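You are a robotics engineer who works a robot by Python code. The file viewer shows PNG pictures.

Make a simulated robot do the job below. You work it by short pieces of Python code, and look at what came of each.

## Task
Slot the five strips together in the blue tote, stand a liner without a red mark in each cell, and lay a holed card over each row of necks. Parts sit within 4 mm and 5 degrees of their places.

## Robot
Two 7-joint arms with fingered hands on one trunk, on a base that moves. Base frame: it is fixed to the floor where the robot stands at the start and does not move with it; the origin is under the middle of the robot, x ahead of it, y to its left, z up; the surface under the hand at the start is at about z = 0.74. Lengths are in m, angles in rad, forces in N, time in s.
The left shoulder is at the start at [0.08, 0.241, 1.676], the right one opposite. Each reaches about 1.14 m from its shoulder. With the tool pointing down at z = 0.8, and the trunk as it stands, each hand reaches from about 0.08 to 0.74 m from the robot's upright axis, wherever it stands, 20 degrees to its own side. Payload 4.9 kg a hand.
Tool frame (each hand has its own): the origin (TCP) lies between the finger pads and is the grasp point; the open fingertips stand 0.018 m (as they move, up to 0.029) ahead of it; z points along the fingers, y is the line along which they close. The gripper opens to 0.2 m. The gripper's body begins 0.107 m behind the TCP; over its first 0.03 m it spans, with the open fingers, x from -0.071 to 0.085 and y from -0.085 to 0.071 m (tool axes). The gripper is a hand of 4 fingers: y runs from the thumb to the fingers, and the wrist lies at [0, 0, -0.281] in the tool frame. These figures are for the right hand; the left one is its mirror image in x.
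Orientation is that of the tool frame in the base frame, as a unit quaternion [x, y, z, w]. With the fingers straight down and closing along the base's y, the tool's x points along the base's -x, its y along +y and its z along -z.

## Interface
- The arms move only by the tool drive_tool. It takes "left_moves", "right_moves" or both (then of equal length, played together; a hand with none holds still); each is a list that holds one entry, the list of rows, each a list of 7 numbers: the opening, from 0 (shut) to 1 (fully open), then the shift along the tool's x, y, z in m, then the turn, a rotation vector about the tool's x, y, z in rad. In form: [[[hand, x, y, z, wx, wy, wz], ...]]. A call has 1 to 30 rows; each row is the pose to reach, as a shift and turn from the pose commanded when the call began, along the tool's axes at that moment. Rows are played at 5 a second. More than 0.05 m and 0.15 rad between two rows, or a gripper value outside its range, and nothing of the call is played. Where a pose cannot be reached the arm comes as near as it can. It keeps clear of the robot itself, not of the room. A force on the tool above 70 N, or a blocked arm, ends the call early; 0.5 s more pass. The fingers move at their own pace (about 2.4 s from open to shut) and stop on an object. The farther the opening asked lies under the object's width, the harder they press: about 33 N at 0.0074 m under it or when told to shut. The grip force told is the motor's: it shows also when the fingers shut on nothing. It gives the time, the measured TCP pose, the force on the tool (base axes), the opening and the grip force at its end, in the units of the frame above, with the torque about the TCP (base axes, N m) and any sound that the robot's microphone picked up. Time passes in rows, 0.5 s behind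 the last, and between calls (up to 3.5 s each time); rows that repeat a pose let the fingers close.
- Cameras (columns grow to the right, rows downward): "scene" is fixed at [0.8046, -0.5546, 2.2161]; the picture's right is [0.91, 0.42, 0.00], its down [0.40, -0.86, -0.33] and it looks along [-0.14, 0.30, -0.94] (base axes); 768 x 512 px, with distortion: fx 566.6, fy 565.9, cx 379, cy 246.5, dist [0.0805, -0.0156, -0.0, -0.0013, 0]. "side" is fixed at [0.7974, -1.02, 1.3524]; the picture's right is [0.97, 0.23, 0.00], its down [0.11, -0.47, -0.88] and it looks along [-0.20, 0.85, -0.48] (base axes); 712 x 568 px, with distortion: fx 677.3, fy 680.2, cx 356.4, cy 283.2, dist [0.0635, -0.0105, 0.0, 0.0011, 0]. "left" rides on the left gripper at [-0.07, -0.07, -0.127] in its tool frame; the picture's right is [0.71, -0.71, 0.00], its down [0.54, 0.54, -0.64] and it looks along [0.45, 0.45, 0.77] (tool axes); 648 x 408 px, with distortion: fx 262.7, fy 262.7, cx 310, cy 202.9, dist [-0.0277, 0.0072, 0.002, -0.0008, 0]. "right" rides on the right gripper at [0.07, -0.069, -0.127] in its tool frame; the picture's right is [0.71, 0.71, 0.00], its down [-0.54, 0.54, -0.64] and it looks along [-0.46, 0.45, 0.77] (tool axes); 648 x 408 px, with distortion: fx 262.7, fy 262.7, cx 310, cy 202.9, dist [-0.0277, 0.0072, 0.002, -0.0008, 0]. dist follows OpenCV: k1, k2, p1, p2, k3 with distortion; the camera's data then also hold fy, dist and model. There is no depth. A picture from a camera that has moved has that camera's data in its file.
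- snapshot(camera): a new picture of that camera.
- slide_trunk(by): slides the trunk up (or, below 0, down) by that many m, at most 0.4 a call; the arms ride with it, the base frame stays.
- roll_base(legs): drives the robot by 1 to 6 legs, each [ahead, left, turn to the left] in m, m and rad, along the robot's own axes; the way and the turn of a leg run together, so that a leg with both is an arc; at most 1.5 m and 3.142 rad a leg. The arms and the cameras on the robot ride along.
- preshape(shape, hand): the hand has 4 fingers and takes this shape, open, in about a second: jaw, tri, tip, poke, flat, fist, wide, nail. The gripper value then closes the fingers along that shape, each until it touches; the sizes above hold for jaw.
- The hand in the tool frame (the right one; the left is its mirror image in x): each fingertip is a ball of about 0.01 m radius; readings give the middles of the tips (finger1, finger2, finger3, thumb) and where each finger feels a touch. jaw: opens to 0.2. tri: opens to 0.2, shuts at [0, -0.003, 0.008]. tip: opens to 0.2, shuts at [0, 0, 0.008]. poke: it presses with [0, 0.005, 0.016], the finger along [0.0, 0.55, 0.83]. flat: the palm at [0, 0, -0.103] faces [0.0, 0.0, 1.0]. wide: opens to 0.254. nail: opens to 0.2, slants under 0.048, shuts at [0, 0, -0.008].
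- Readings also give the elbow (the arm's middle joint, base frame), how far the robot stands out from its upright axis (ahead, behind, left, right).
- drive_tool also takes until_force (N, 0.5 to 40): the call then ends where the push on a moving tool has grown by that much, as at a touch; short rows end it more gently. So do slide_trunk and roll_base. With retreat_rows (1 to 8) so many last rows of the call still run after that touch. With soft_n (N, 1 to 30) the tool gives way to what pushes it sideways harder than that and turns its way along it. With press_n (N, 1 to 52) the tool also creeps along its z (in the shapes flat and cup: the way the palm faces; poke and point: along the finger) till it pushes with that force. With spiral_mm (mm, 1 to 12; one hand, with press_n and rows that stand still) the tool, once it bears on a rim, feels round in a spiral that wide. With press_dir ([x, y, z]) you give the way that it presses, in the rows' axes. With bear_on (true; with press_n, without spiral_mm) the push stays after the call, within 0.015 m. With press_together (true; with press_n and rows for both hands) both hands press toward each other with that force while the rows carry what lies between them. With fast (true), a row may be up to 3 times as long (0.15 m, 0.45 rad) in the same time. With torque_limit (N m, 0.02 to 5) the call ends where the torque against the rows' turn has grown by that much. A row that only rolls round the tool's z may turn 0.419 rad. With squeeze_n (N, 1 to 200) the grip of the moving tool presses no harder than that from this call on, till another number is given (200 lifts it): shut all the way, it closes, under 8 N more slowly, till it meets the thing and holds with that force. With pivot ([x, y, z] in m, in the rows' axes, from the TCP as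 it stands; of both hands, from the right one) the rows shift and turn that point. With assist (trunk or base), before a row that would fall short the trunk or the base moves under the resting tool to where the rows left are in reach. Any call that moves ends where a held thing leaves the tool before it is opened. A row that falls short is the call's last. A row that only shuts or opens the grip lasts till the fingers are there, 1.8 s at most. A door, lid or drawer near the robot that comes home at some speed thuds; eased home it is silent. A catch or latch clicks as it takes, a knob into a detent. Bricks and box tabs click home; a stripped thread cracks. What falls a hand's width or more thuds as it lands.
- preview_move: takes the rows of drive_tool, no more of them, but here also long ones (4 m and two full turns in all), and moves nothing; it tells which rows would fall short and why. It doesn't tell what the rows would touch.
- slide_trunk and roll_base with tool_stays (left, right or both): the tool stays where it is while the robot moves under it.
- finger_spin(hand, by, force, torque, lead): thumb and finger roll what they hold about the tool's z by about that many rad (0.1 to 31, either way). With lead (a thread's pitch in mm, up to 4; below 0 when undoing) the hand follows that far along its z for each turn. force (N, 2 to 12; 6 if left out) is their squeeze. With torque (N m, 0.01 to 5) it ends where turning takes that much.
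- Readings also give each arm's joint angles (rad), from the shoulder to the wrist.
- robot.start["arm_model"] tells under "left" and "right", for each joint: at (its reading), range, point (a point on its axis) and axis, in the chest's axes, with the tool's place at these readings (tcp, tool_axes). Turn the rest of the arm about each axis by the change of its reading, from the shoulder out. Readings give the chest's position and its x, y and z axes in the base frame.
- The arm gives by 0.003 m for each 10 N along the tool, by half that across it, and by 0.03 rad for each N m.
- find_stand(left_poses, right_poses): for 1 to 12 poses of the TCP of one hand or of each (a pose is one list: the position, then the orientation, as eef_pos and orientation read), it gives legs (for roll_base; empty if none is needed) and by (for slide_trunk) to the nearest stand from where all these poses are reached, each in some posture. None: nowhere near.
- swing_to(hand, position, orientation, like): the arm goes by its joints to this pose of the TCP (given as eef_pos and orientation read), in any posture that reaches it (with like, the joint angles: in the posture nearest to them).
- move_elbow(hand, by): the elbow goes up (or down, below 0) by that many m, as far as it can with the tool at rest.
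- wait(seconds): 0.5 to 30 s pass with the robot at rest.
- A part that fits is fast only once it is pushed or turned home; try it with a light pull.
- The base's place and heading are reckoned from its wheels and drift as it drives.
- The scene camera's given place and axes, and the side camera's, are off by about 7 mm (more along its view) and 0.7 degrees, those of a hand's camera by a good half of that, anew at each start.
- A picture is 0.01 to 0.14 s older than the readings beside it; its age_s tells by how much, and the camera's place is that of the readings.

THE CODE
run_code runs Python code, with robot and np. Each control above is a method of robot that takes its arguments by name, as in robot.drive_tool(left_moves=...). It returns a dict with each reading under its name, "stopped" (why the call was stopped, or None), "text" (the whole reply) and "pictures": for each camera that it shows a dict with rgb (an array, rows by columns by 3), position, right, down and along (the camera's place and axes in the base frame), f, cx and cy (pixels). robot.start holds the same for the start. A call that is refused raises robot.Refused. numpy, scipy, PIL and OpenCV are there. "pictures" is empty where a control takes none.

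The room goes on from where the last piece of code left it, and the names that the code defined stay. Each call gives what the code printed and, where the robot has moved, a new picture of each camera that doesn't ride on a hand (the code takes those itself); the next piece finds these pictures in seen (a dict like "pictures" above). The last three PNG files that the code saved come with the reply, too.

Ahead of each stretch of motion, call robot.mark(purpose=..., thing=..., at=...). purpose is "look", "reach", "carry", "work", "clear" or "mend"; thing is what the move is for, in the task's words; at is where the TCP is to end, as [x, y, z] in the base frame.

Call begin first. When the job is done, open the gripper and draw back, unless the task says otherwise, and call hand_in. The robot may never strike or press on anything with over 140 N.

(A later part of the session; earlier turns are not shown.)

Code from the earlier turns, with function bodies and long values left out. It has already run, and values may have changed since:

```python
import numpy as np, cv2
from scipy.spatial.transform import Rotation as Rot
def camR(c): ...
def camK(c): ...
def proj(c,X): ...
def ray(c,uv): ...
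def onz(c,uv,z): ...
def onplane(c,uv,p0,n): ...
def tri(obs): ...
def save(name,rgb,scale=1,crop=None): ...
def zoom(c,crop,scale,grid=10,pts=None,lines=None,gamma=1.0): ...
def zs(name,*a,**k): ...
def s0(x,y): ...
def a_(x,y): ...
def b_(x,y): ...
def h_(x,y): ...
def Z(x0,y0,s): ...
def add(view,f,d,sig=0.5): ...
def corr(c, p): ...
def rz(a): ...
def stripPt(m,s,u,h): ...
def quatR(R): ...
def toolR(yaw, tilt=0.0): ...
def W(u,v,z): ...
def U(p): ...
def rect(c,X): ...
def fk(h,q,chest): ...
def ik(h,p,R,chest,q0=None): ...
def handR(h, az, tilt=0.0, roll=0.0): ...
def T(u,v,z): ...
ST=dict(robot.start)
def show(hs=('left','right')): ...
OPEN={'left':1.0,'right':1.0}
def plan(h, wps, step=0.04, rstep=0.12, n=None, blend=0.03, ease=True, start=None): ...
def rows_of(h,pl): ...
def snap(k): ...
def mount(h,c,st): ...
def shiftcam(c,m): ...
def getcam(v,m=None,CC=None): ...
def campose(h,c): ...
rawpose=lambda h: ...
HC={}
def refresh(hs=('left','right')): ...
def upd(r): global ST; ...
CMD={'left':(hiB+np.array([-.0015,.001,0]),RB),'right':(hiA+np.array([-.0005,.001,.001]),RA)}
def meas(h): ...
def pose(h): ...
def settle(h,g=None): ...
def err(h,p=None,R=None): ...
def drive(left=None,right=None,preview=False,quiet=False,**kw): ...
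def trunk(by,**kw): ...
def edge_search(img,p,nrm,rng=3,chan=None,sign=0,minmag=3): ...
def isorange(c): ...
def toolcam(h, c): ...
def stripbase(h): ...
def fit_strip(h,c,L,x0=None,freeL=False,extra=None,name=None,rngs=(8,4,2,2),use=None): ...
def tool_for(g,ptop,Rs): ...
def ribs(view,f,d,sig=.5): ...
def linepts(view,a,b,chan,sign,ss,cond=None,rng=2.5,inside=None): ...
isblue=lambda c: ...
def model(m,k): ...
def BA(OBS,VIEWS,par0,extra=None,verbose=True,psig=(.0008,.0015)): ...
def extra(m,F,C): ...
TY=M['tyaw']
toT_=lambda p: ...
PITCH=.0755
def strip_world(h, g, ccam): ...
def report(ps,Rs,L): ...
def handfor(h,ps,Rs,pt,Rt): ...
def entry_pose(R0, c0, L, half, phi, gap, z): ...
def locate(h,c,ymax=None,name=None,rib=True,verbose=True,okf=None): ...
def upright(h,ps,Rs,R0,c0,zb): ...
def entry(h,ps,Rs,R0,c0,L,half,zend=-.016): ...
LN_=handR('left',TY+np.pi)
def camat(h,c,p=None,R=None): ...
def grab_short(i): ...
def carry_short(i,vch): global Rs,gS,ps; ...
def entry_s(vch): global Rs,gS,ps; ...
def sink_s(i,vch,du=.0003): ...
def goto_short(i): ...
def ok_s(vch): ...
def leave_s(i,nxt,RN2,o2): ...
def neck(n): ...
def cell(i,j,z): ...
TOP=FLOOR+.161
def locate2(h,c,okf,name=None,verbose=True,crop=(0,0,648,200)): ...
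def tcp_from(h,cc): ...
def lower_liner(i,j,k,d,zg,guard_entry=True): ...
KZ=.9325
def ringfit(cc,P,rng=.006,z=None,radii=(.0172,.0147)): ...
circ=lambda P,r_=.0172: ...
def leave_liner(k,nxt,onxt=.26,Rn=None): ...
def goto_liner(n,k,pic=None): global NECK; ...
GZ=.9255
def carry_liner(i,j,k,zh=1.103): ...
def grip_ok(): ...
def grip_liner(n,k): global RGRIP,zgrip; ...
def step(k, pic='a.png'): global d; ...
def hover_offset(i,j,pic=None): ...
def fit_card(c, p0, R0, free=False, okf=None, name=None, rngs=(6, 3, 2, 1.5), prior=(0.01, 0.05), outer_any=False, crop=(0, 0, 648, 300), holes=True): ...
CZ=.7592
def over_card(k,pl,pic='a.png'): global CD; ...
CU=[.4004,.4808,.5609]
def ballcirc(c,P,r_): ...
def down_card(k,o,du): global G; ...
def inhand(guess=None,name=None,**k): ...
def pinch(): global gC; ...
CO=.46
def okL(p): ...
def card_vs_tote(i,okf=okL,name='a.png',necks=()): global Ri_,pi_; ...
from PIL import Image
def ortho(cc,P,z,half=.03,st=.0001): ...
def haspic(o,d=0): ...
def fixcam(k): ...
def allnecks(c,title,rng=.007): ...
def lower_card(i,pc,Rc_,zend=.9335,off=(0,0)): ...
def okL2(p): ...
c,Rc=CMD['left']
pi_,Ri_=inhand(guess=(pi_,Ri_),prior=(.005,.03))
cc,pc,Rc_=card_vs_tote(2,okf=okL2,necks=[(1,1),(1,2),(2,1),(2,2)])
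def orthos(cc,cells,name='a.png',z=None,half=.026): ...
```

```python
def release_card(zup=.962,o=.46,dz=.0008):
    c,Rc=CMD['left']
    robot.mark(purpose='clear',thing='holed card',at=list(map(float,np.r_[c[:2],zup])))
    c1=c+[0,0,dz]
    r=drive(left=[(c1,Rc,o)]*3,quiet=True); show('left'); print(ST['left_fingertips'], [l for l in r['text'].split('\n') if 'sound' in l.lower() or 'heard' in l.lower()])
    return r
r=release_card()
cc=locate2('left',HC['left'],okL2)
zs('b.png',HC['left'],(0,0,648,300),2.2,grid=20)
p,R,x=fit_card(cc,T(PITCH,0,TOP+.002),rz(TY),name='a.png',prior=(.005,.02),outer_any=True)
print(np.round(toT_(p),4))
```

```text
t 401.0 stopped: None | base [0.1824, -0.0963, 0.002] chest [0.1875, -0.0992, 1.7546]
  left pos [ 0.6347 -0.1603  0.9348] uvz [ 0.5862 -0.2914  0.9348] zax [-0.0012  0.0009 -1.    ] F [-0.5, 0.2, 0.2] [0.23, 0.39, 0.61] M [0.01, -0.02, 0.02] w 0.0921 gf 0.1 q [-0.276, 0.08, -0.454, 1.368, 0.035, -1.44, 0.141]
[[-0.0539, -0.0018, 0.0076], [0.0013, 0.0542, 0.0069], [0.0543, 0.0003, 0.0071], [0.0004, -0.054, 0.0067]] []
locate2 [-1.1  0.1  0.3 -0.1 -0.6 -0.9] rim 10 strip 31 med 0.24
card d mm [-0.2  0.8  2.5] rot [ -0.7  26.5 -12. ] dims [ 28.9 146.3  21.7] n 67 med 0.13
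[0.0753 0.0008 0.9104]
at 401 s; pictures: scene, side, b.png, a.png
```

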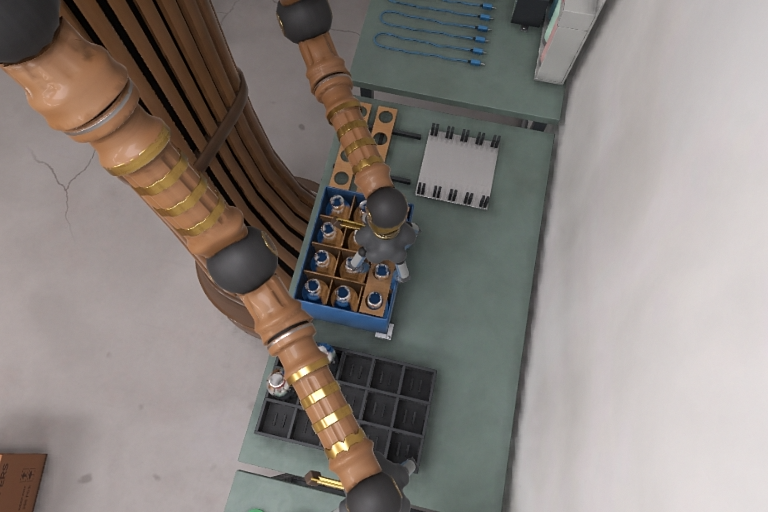

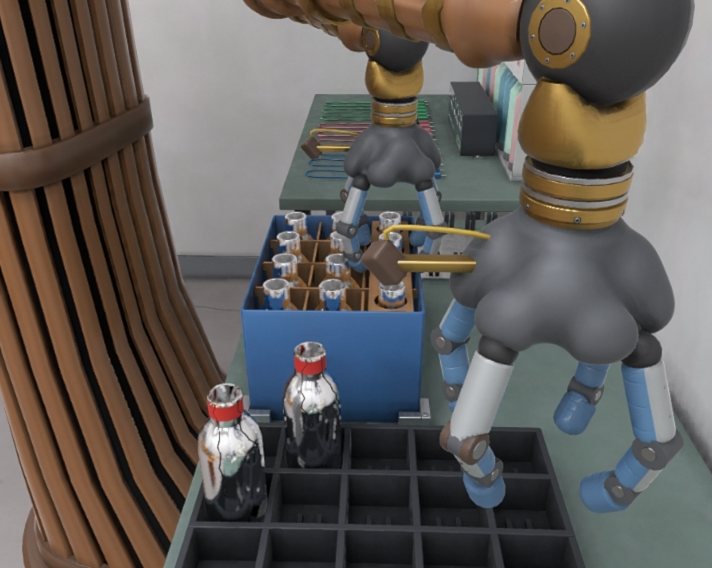

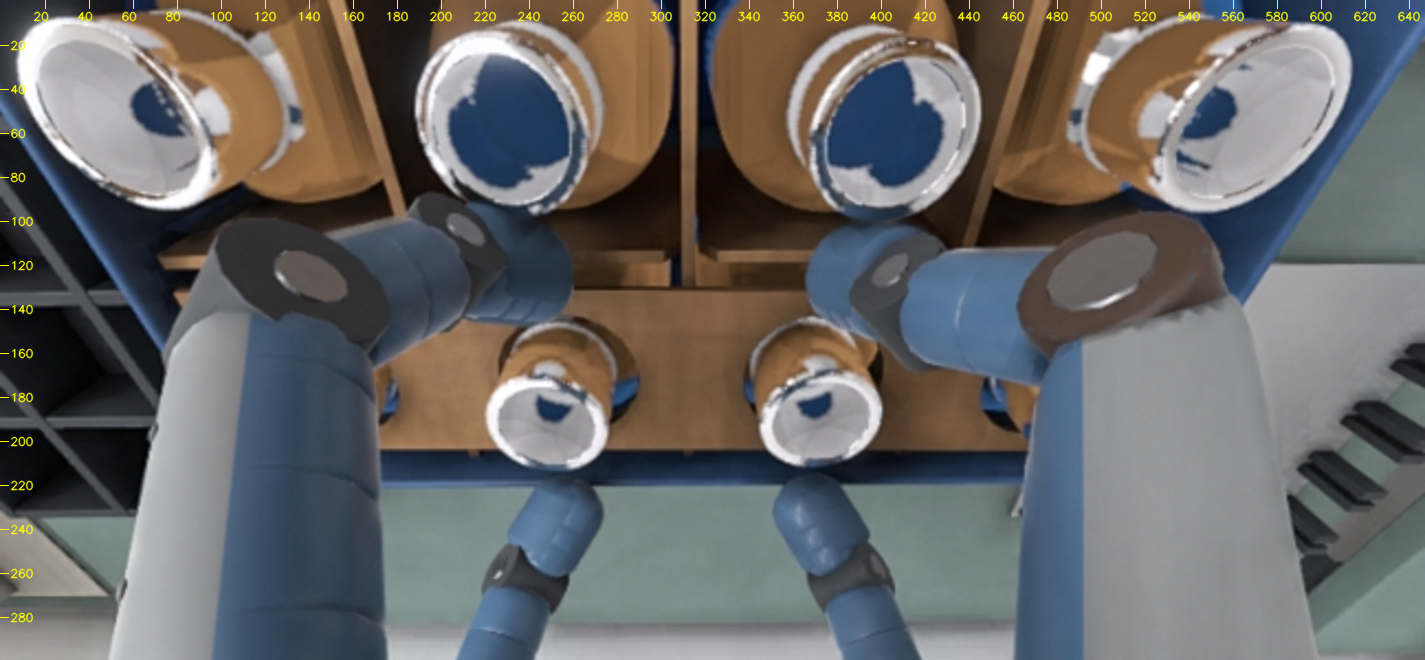

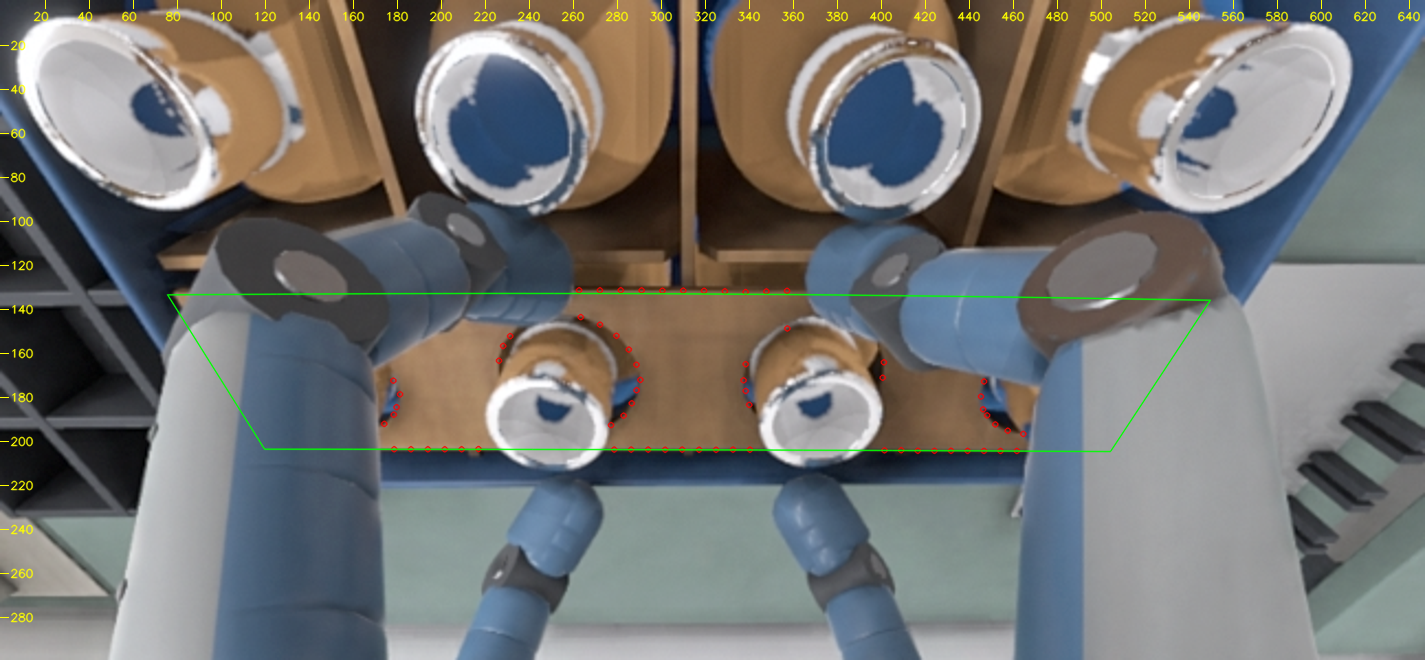

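```python
print(GZ)
c,Rc=CMD['left']
N12=cell(1,2,GZ)+W(.003,.0028,0)
r=drive(left=[(c+[0,0,.006],Rc,.46),(c+[0,0,.020],Rc,.45)],quiet=True) if False else None
robot.mark(purpose='mend',thing='liner standing off centre',at=list(map(float,N12)))
pl=[(c+[0,0,.006],Rc,.46),(c+[0,0,.020],Rc,.44)]
OPEN['left']=.44
pl+=plan('left',[(c+[0,0,.038],LN_,.36),(np.r_[N12[:2],.975],LN_,.26),(np.r_[N12[:2],.966],LN_,.26)],start=pl[-1][:2],step=.028,blend=.012)
print(np.round([np.r_[toT_(q[0]),q[2]] for q in pl],3))
r=drive(left=pl); show('left'); print(ST['left_fingertips'])
def okL3(p):
    x,y=p
    return y<92 or (300<x<325 and y<143)
cc=locate2('left',HC['left'],okL3,name='b.png',crop=(0,0,648,300))
print('tcp',np.round(toT_(tcp_from('left',cc)[0]),4))
orthos(cc,[(0,1),(0,2),(0,3),(1,2)])
```

```text
0.9255
[[0.075 0.001 0.941 0.46 ]
 [0.075 0.001 0.955 0.44 ]
 [0.075 0.001 0.966 0.39 ]
 [0.063 0.008 0.973 0.343]
 [0.041 0.02  0.974 0.312]
 [0.019 0.032 0.975 0.282]
 [0.005 0.04  0.973 0.26 ]
 [0.003 0.041 0.966 0.26 ]]
left cam-cmd mm [ 0.3 -1.9 -1.5] mrad [-0.3  0.7  0.3] | raw-cmd mm [-0.3 -2.2 -0. ] mrad [ 0.8  2.7 -0.5]
t 403.1 stopped: None | base [0.1824, -0.0963, 0.002] chest [0.1873, -0.0991, 1.7546]
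  left pos [ 0.5557 -0.1369  0.966 ] uvz [ 0.514  -0.2518  0.966 ] zax [ 0.  0. -1.] F [0.8, 0.6, 0.8]  M [-0.01, 0.01, -0.01] w 0.0545 gf 0.1 q [-0.269, -0.12, -0.44, 1.641, -0.052, -1.529, 0.134]
[[-0.0343, 0.0003, 0.007], [-0.0004, 0.0361, 0.0073], [0.0355, 0.0006, 0.0066], [0.0001, -0.0354, 0.0081]]
locate2 [-0.4 -0.2 -0.5  0.3 -0.9 -0.8] rim 6 strip 38 med 0.3
tcp [0.0021 0.038  0.9655]
at 403 s; pictures: scene, side, b.png, a.png
```

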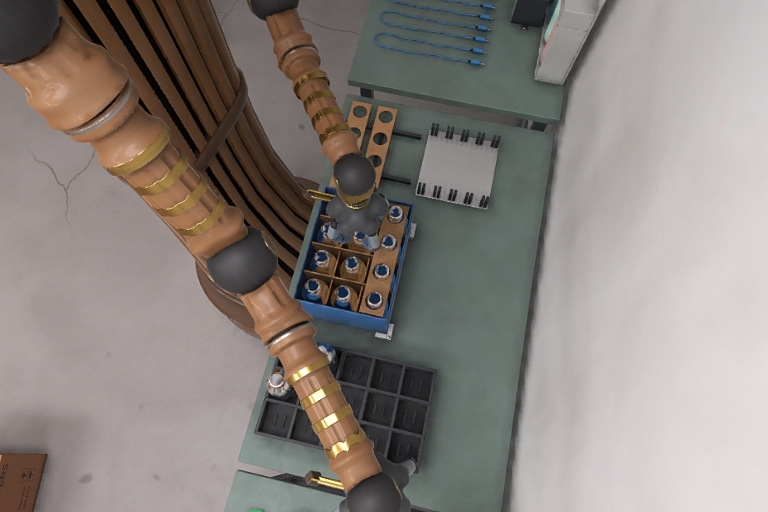

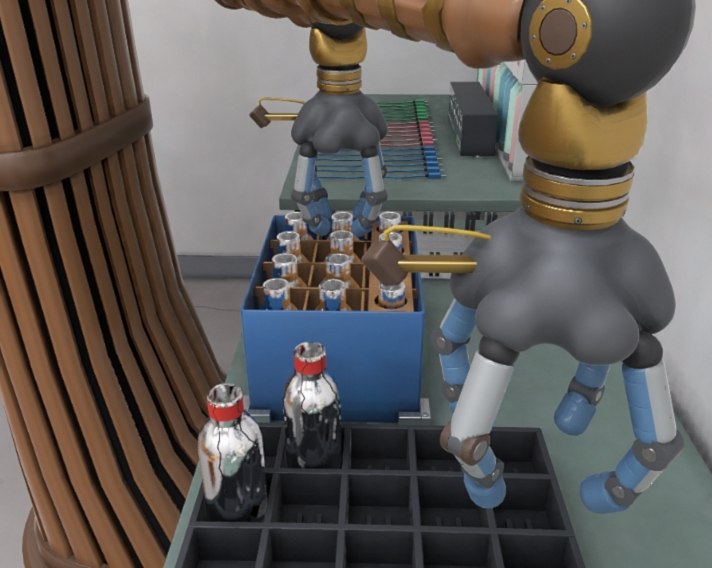

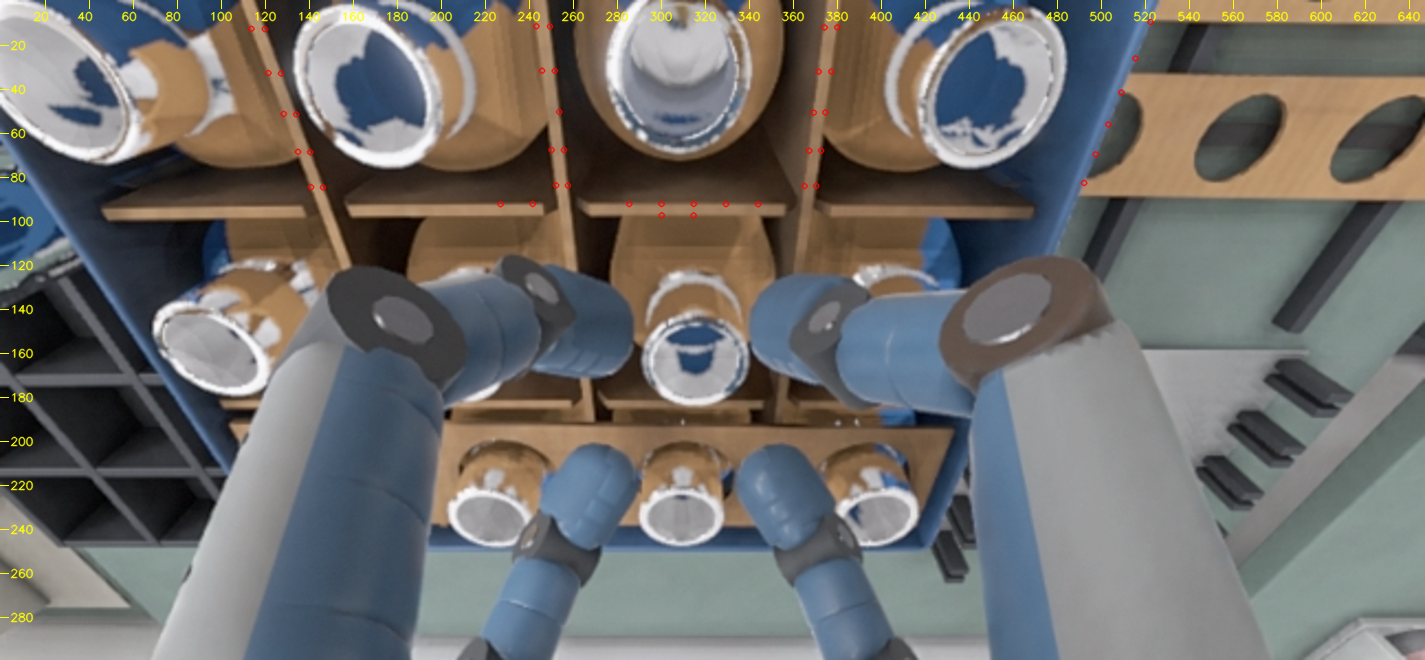

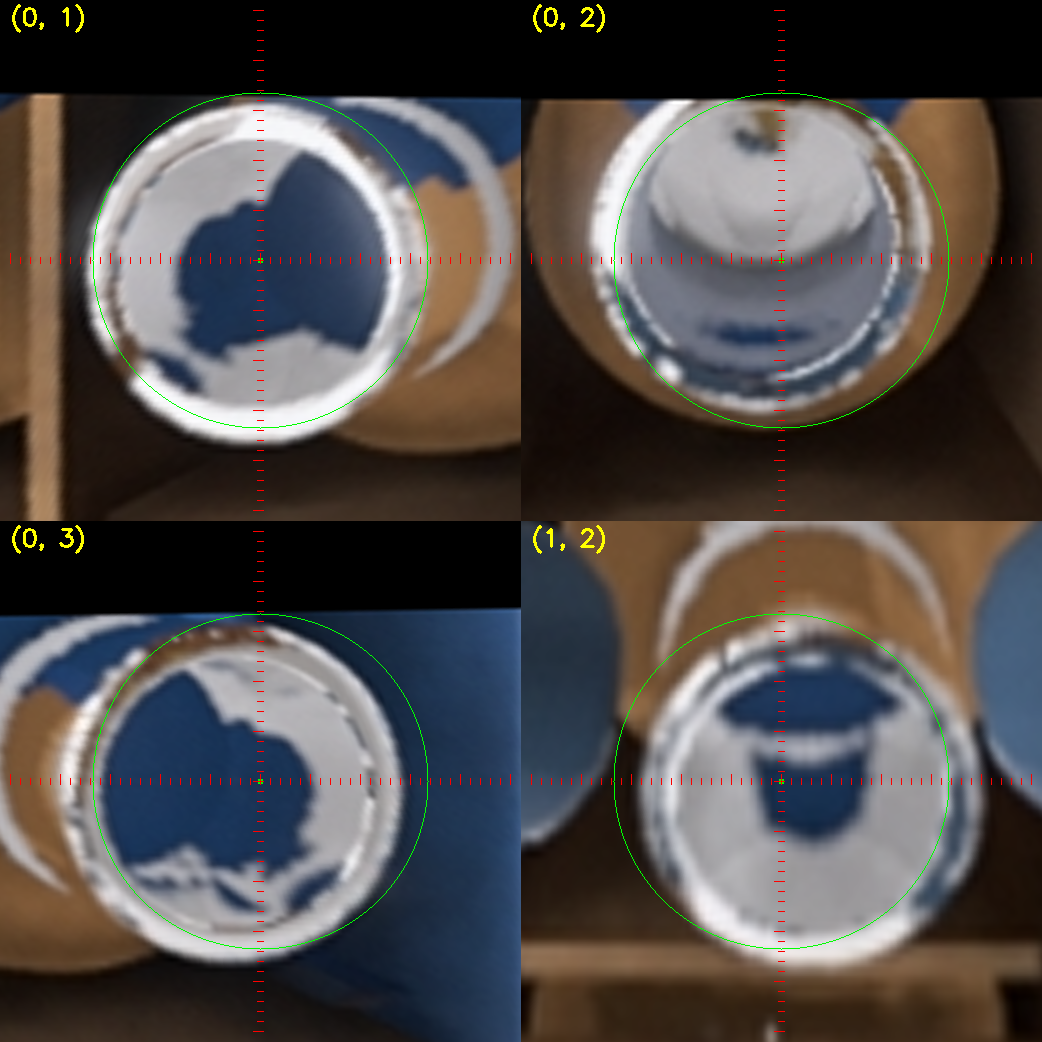

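```python
c,Rc=CMD['left']
g=np.r_[(c+W(0,.001,0))[:2],GZ+.001]
r=drive(left=[(np.r_[g[:2],z],Rc,.26) for z in(.959,.948,.936,g[2])],until_force=3); show('left')
cc=locate2('left',HC['left'],okL3,name='b.png',crop=(0,0,648,300))
print('tcp',np.round(toT_(tcp_from('left',cc)[0])-toT_(cell(1,2,0)),4))
if not r['stopped']:
    r=drive(left=[(g,Rc,o) for o in(.21,.17,0,0)],squeeze_n=12,quiet=True); show('left'); print(ST['left_fingertips'])
    cc=locate2('left',HC['left'],okL3,name='b.png',crop=(0,0,648,300))
    print('tcp',np.round(toT_(tcp_from('left',cc)[0])-toT_(cell(1,2,0)),4))
    orthos(cc,[(0,2),(1,2)])
```

```text
left cam-cmd mm [ 1.4 -1.6 -0.9] mrad [0.4 0.1 0.8] | raw-cmd mm [ 0.6  0.3 -1. ] mrad [ 0.8  2.7 -0.5]
t 405.1 stopped: None | base [0.1824, -0.0963, 0.002] chest [0.1869, -0.099, 1.7546]
  left pos [ 0.5555 -0.136   0.9265] uvz [ 0.514  -0.2508  0.9265] zax [ 0.  0. -1.] F [-0.3, -0.2, 0.8]  M [-0.01, 0.0, 0.03] w 0.0516 gf 0.0 q [-0.269, -0.105, -0.44, 1.527, -0.045, -1.431, 0.138]
locate2 [-1.   0.1 -1.4  0.1 -1.4 -1.1] rim 5 strip 23 med 0.54
tcp [0.003  0.0017 0.9267]
t 406.9 stopped: None | base [0.1824, -0.0963, 0.002] chest [0.187, -0.099, 1.7546]
  left pos [ 0.5555 -0.136   0.9265] uvz [ 0.514  -0.2508  0.9265] zax [ 0.  0. -1.] F [-0.1, 0.1, 0.5] [0.1, -0.11, -0.17] M [0.03, 0.0, -0.01] w 0.0355 gf 12.0 q [-0.269, -0.103, -0.44, 1.527, -0.045, -1.431, 0.138]
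   left_touch [[-0.0155, 0.0002, 0.0059], [0.001, 0.0172, 0.0066], [0.0179, -0.0001, 0.0059], [0.0007, -0.0174, 0.0069]]
[[-0.023, -0.0003, 0.0058], [0.0, 0.024, 0.0072], [0.0253, 0.0003, 0.0058], [-0.0001, -0.0241, 0.0063]]
locate2 [-0.8 -0.7 -0.8  0.5 -1.  -0.9] rim 5 strip 24 med 0.57
tcp [0.003  0.002  0.9254]
at 407 s; pictures: scene, side, b.png, a.png
```

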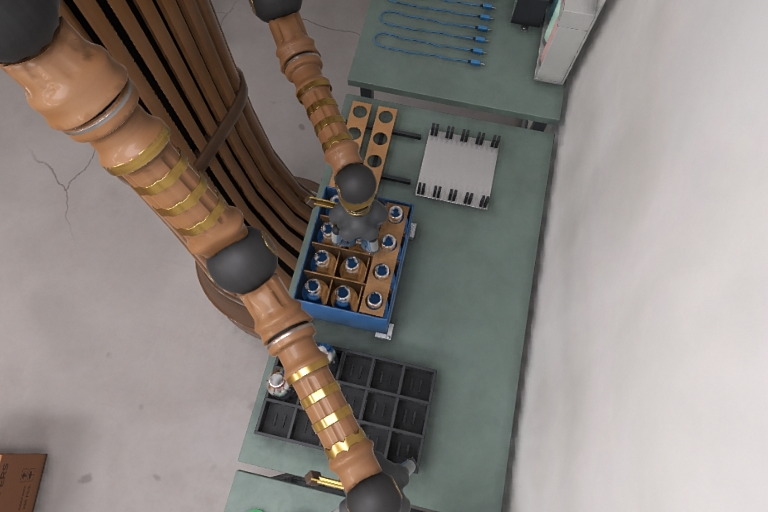

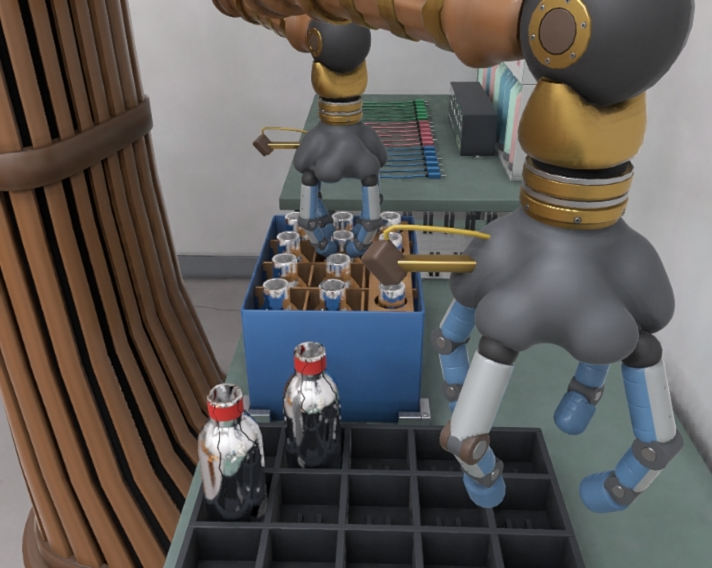

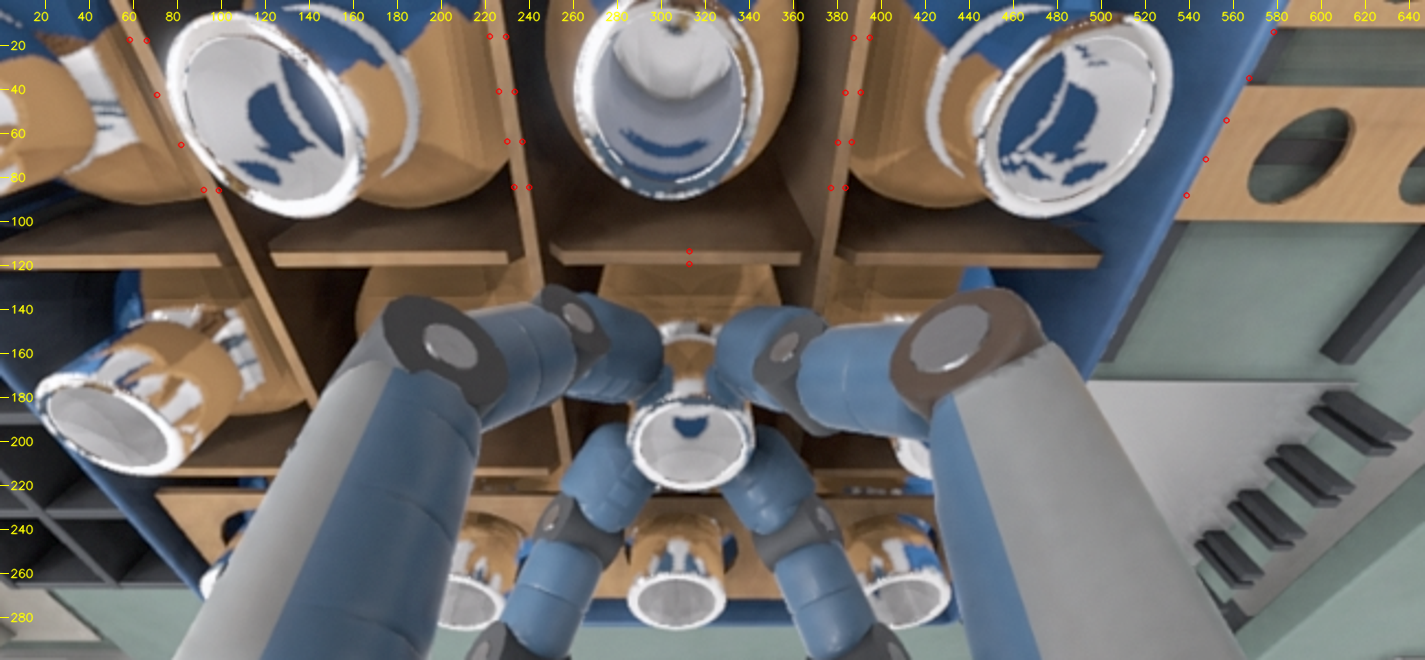

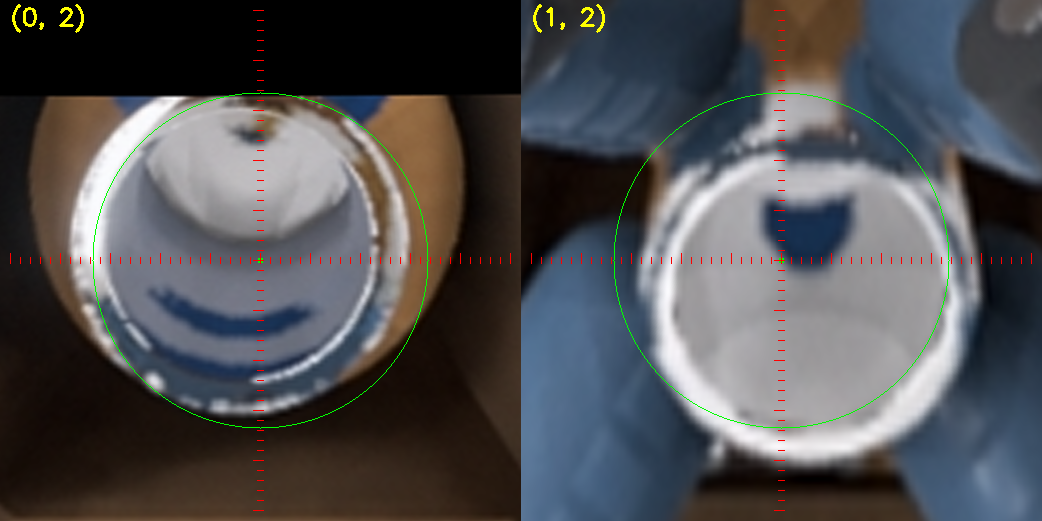

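```python
c,Rc=CMD['left']; sh=W(-.0031,-.0028,0)
r=drive(left=[(c+[0,0,.003],Rc,0),(c+sh*.5+[0,0,.005],Rc,0),(c+sh+[0,0,.005],Rc,0)],quiet=True); show('left')
r=drive(left=[(c+sh+[0,0,z],Rc,0) for z in(.003,.001,-.001,-.003)],until_force=2.5); show('left')
if r['stopped']: CMD['left']=(np.r_[(c+sh)[:2],CMD['left'][0][2]],Rc)
cc=locate2('left',HC['left'],lambda p:p[1]<124,name='b.png',crop=(0,0,648,300))
print('tcp',np.round(toT_(tcp_from('left',cc)[0])-toT_(cell(1,2,0)),4))
orthos(cc,[(0,2),(1,2)])
```

```text
t 407.9 stopped: None | base [0.1824, -0.0963, 0.002] chest [0.1869, -0.0991, 1.7546]
  left pos [ 0.553  -0.1393  0.9315] uvz [ 0.5109 -0.2536  0.9315] zax [ 0.  0. -1.] F [-0.6, 0.2, -1.9]  M [0.01, 0.01, 0.0] w 0.0355 gf 11.5 q [-0.272, -0.108, -0.447, 1.543, -0.047, -1.445, 0.148]
   left_touch [[-0.0165, 0.0, 0.0066], [0.0012, 0.017, 0.0063], [0.018, 0.0006, 0.0055], [0.0015, -0.017, 0.0078]]
left cam-cmd mm [ 0.1 -0.1  1. ] mrad [ 0.2 -0.1  0.4] | raw-cmd mm [-1.8  1.5  2.5] mrad [ 0.8  2.7 -0.5]
t 409.4 stopped: stopped in row 4 (left hand): the force on the tool changed by as much as was asked; the commanded pose now lies on the row's line, as far along as the tool got | base [0.1824, -0.0963, 0.002] chest [0.187, -0.099, 1.7546]
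  left pos [ 0.5522 -0.1386  0.9253] uvz [ 0.5102 -0.2527  0.9253] zax [-0.0008  0.0004 -1.    ] F [-0.2, 0.4, -0.6]  M [0.0, 0.02, 0.01] w 0.0349 gf 12.1 q [-0.272, -0.106, -0.443, 1.529, -0.045, -1.429, 0.147]
   left_touch [[-0.016, -0.0007, 0.006], [0.0009, 0.0173, 0.0072], [0.0181, -0.0001, 0.0067], [0.0014, -0.0168, 0.0073]]
locate2 [-1.1 -0.9 -0.5  0.6 -1.1 -1.5] rim 7 strip 50 med 0.22
tcp [-0.0019  0.0007  0.925 ]
at 409 s; pictures: scene, side, b.png, a.png
```

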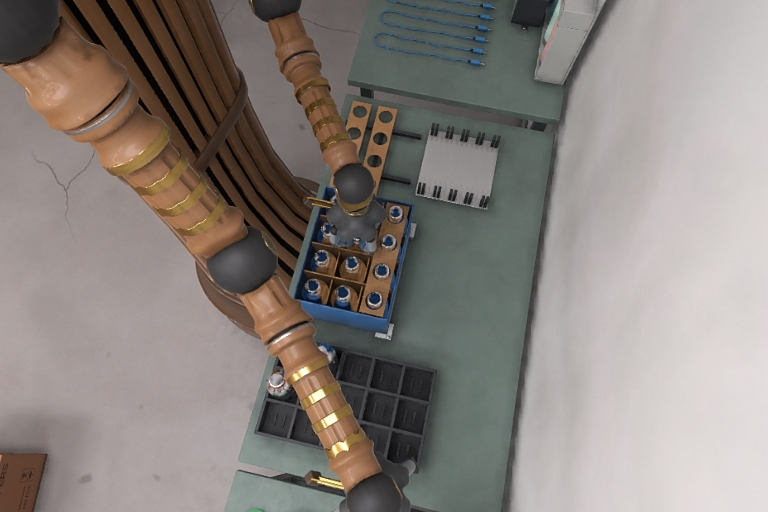

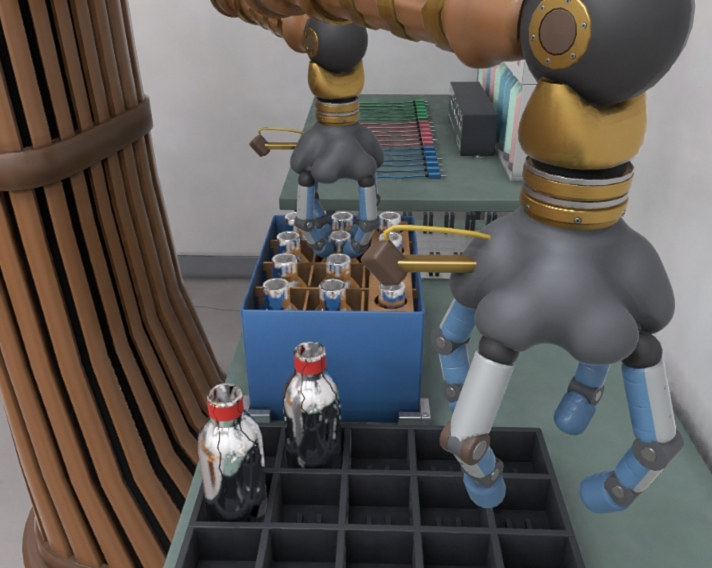

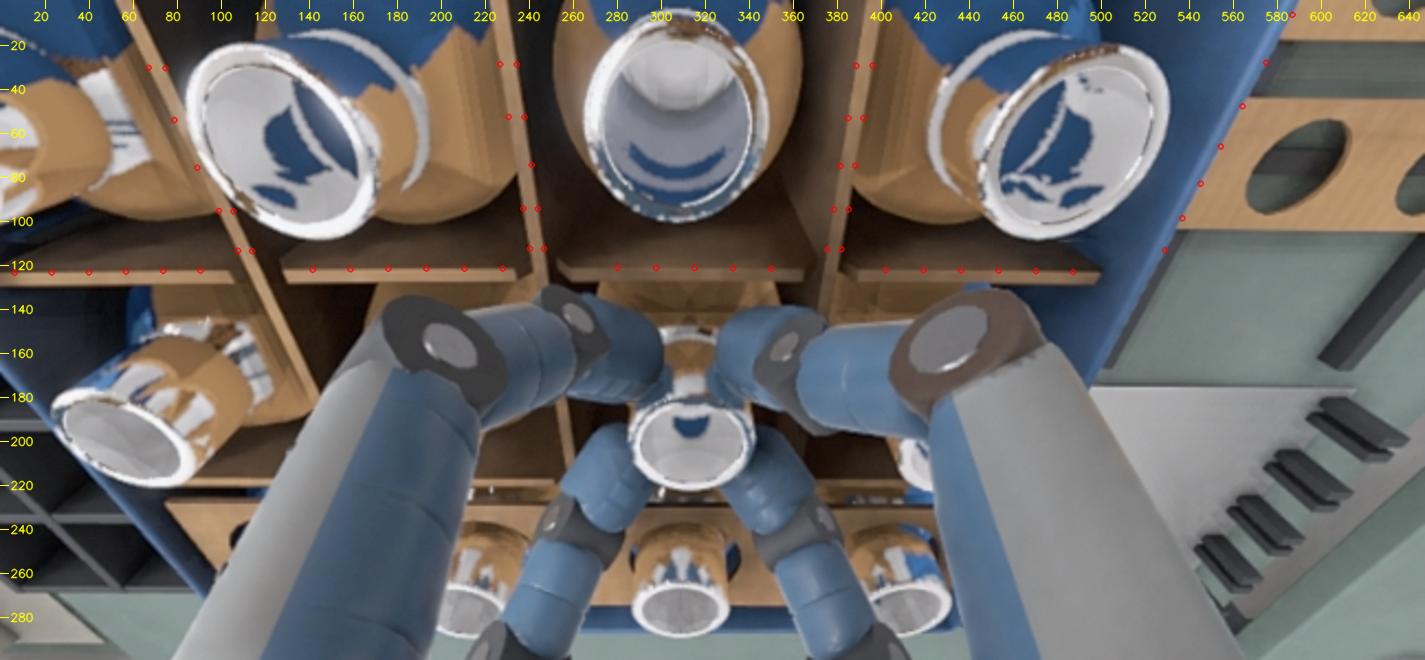

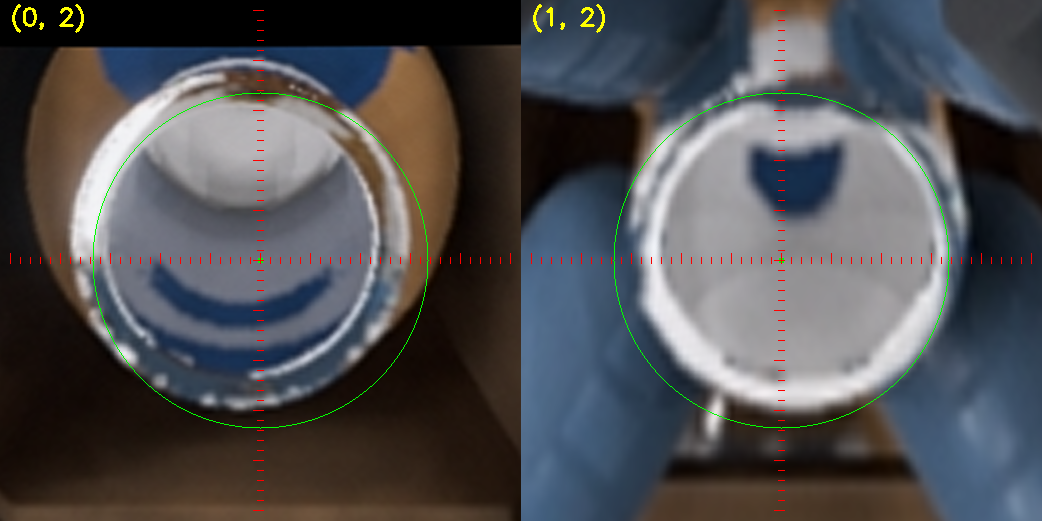

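```python
c,Rc=CMD['left']; o=(ST['left_width']+.007)/.2
robot.mark(purpose='clear',thing='liner standing off centre',at=list(map(float,np.r_[c[:2],.966])))
r=drive(left=[(c,Rc,o),(c,Rc,o),(c+[0,0,.004],Rc,o+.015),(c+[0,0,.018],Rc,.27),(c+[0,0,.040],Rc,.28)],quiet=True); show('left')
cc=locate2('left',HC['left'],lambda p:p[1]<104 or (285<p[0]<340 and 175<p[1]<195),name='b.png',crop=(0,0,648,300))
print('tcp',np.round(toT_(tcp_from('left',cc)[0])-toT_(cell(1,2,0)),4))
orthos(cc,[(0,2),(1,2),(0,3),(0,0),(2,2),(2,3)])
```

```text
t 411.6 stopped: None | base [0.1824, -0.0963, 0.002] chest [0.1862, -0.0994, 1.7545]
  left pos [ 0.553  -0.1393  0.9653] uvz [ 0.5109 -0.2536  0.9653] zax [ 0.  0. -1.] F [-0.4, 0.0, 0.3]  M [-0.02, -0.01, -0.01] w 0.0555 gf 0.1 q [-0.272, -0.127, -0.442, 1.644, -0.054, -1.525, 0.14]
locate2 [-0.5 -1.  -1.3  0.  -0.7 -1.5] rim 8 strip 63 med 0.26
tcp [-0.0029  0.0003  0.9652]
at 412 s; pictures: scene, side, b.png, a.png
```

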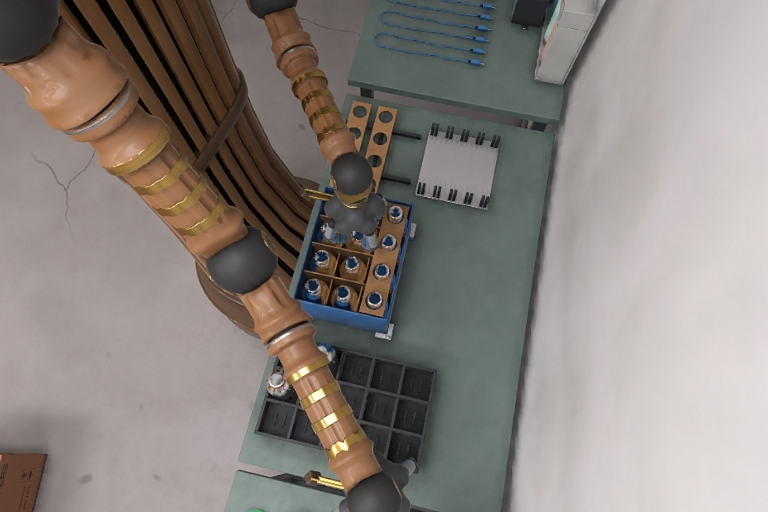

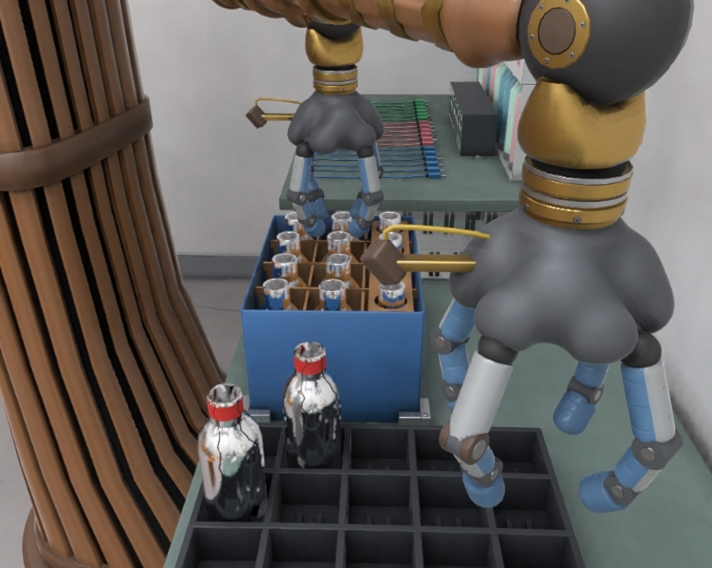

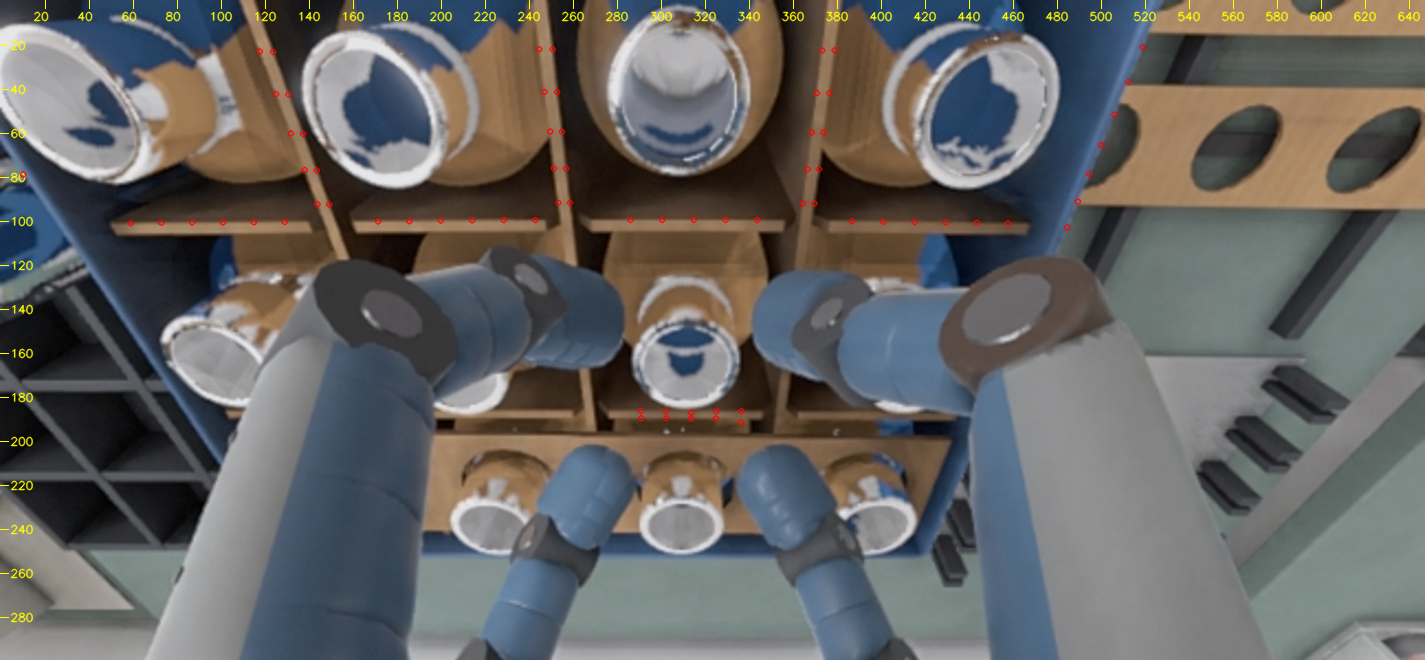

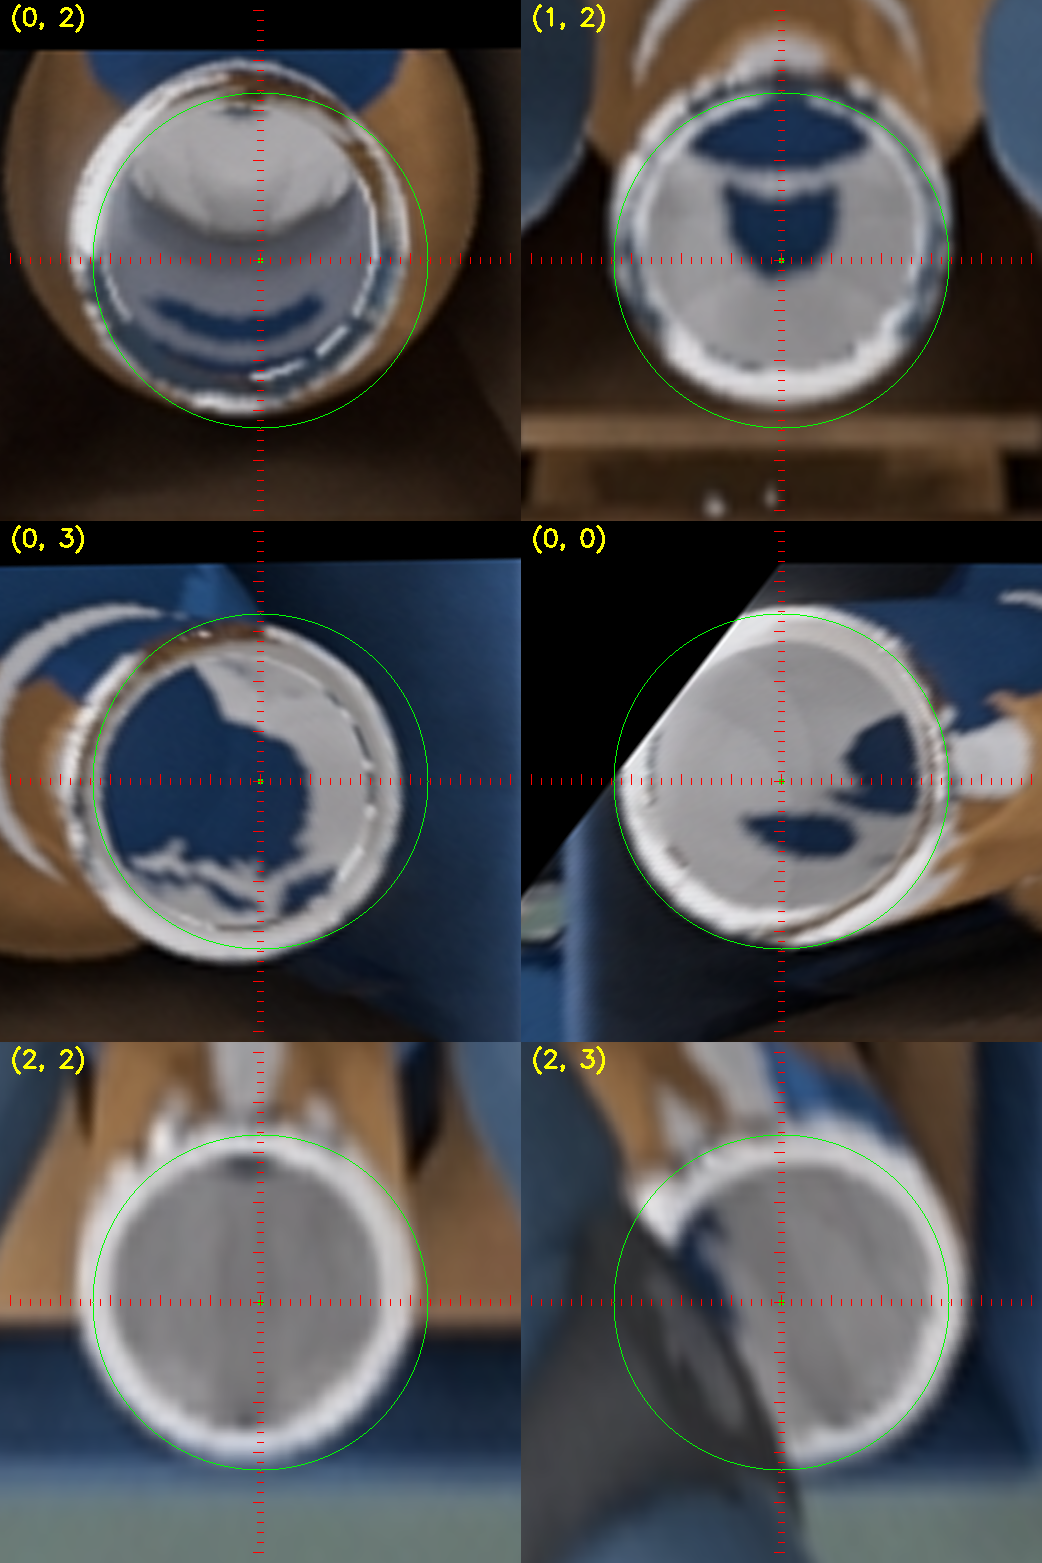

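```python
def goto_card(k):
    c,Rc=CMD['left']; P=W(CU[k],.0787,.80)
    robot.mark(purpose='reach',thing='holed card',at=list(map(float,np.r_[P[:2],.765])))
    cu=U(c)
    return plan('left',[(W(cu[0],cu[1]+.03,max(cu[2],.975)),LN_,CO),(W(CU[k],-.06,.975),LN_,CO),(W(CU[k],.0787,.88),LN_,CO),(P,LN_,CO)],step=.042,blend=.035)
pl=goto_card(1); print(np.round([np.r_[U(q[0]),q[2]] for q in pl],3))
r=drive(left=pl); show('left'); print(ST['left_fingertips'])
def see_card(k,name='a.png'):
    cc=camat('left',HC['left'])
    p,R,x=fit_card(cc,W(CU[k],.0787,CZ),rz(TY),prior=(.005,.01),rngs=(6,3,2,1.5),name=name,crop=(0,0,648,300))
    print(U(p),np.round(Rot.from_matrix(rz(TY).T@R).as_rotvec(),4))
    pm,Rm=meas('left'); ft=np.array(ST['left_fingertips']); print(np.round([(pm+Rm@f-p)@R for f in ft],4))
    return p,R
p,R=see_card(1)
p0_,R0_=see_card(0,None)
```

```text
[[ 0.511 -0.237  0.971  0.38 ]
 [ 0.507 -0.205  0.974  0.46 ]
 [ 0.5   -0.166  0.975  0.46 ]
 [ 0.493 -0.128  0.975  0.46 ]
 [ 0.486 -0.089  0.975  0.46 ]
 [ 0.482 -0.053  0.967  0.46 ]
 [ 0.481 -0.02   0.948  0.46 ]
 [ 0.481  0.012  0.925  0.46 ]
 [ 0.481  0.045  0.903  0.46 ]
 [ 0.481  0.07   0.878  0.46 ]
 [ 0.481  0.079  0.843  0.46 ]
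 [ 0.481  0.079  0.814  0.46 ]
 [ 0.481  0.079  0.8    0.46 ]]
left cam-cmd mm [-1.4 -0.1  0.8] mrad [-0.6  1.   1.3] | raw-cmd mm [-2.1  1.   0.9] mrad [ 0.8  2.7 -0.5]
t 414.6 stopped: None | base [0.1824, -0.0963, 0.002] chest [0.1859, -0.0969, 1.7536]
  left pos [0.4531 0.179  0.8   ] uvz [0.4808 0.0787 0.8   ] zax [ 0.  0. -1.] F [-0.5, 0.7, -0.8]  M [0.01, 0.03, -0.02] w 0.0914 gf 0.0 q [-0.201, -0.431, 0.162, 1.456, 0.08, -1.03, -0.562]
[[-0.0561, 0.0, 0.0087], [0.0003, 0.0557, 0.0079], [0.0548, -0.0008, 0.0078], [-0.0006, -0.0547, 0.008]]
card d mm [ 0.9 -0.4 -0.3] rot [0.9 3.  2. ] dims [ 28.9 146.3  21.5] n 108 med 0.12
[0.4817 0.0783 0.7589] [0.0009 0.003  0.002 ]
[[-0.0424 -0.0383  0.0332]
 [ 0.0369 -0.0379  0.0341]
 [ 0.0356  0.0406  0.0342]
 [-0.0417  0.0396  0.0339]]
card d mm [ 2.1 -0.2 -1.1] rot [ 2.3 -5.5 -0.3] dims [ 28.9 146.3  21.4] n 128 med 0.16
[0.4025 0.0785 0.7581] [ 0.0023 -0.0055 -0.0003]
[[ 0.0372 -0.0385  0.034 ]
 [ 0.1164 -0.038   0.0342]
 [ 0.1149  0.0405  0.0342]
 [ 0.0376  0.0394  0.0345]]
at 415 s; pictures: scene, side, a.png
```

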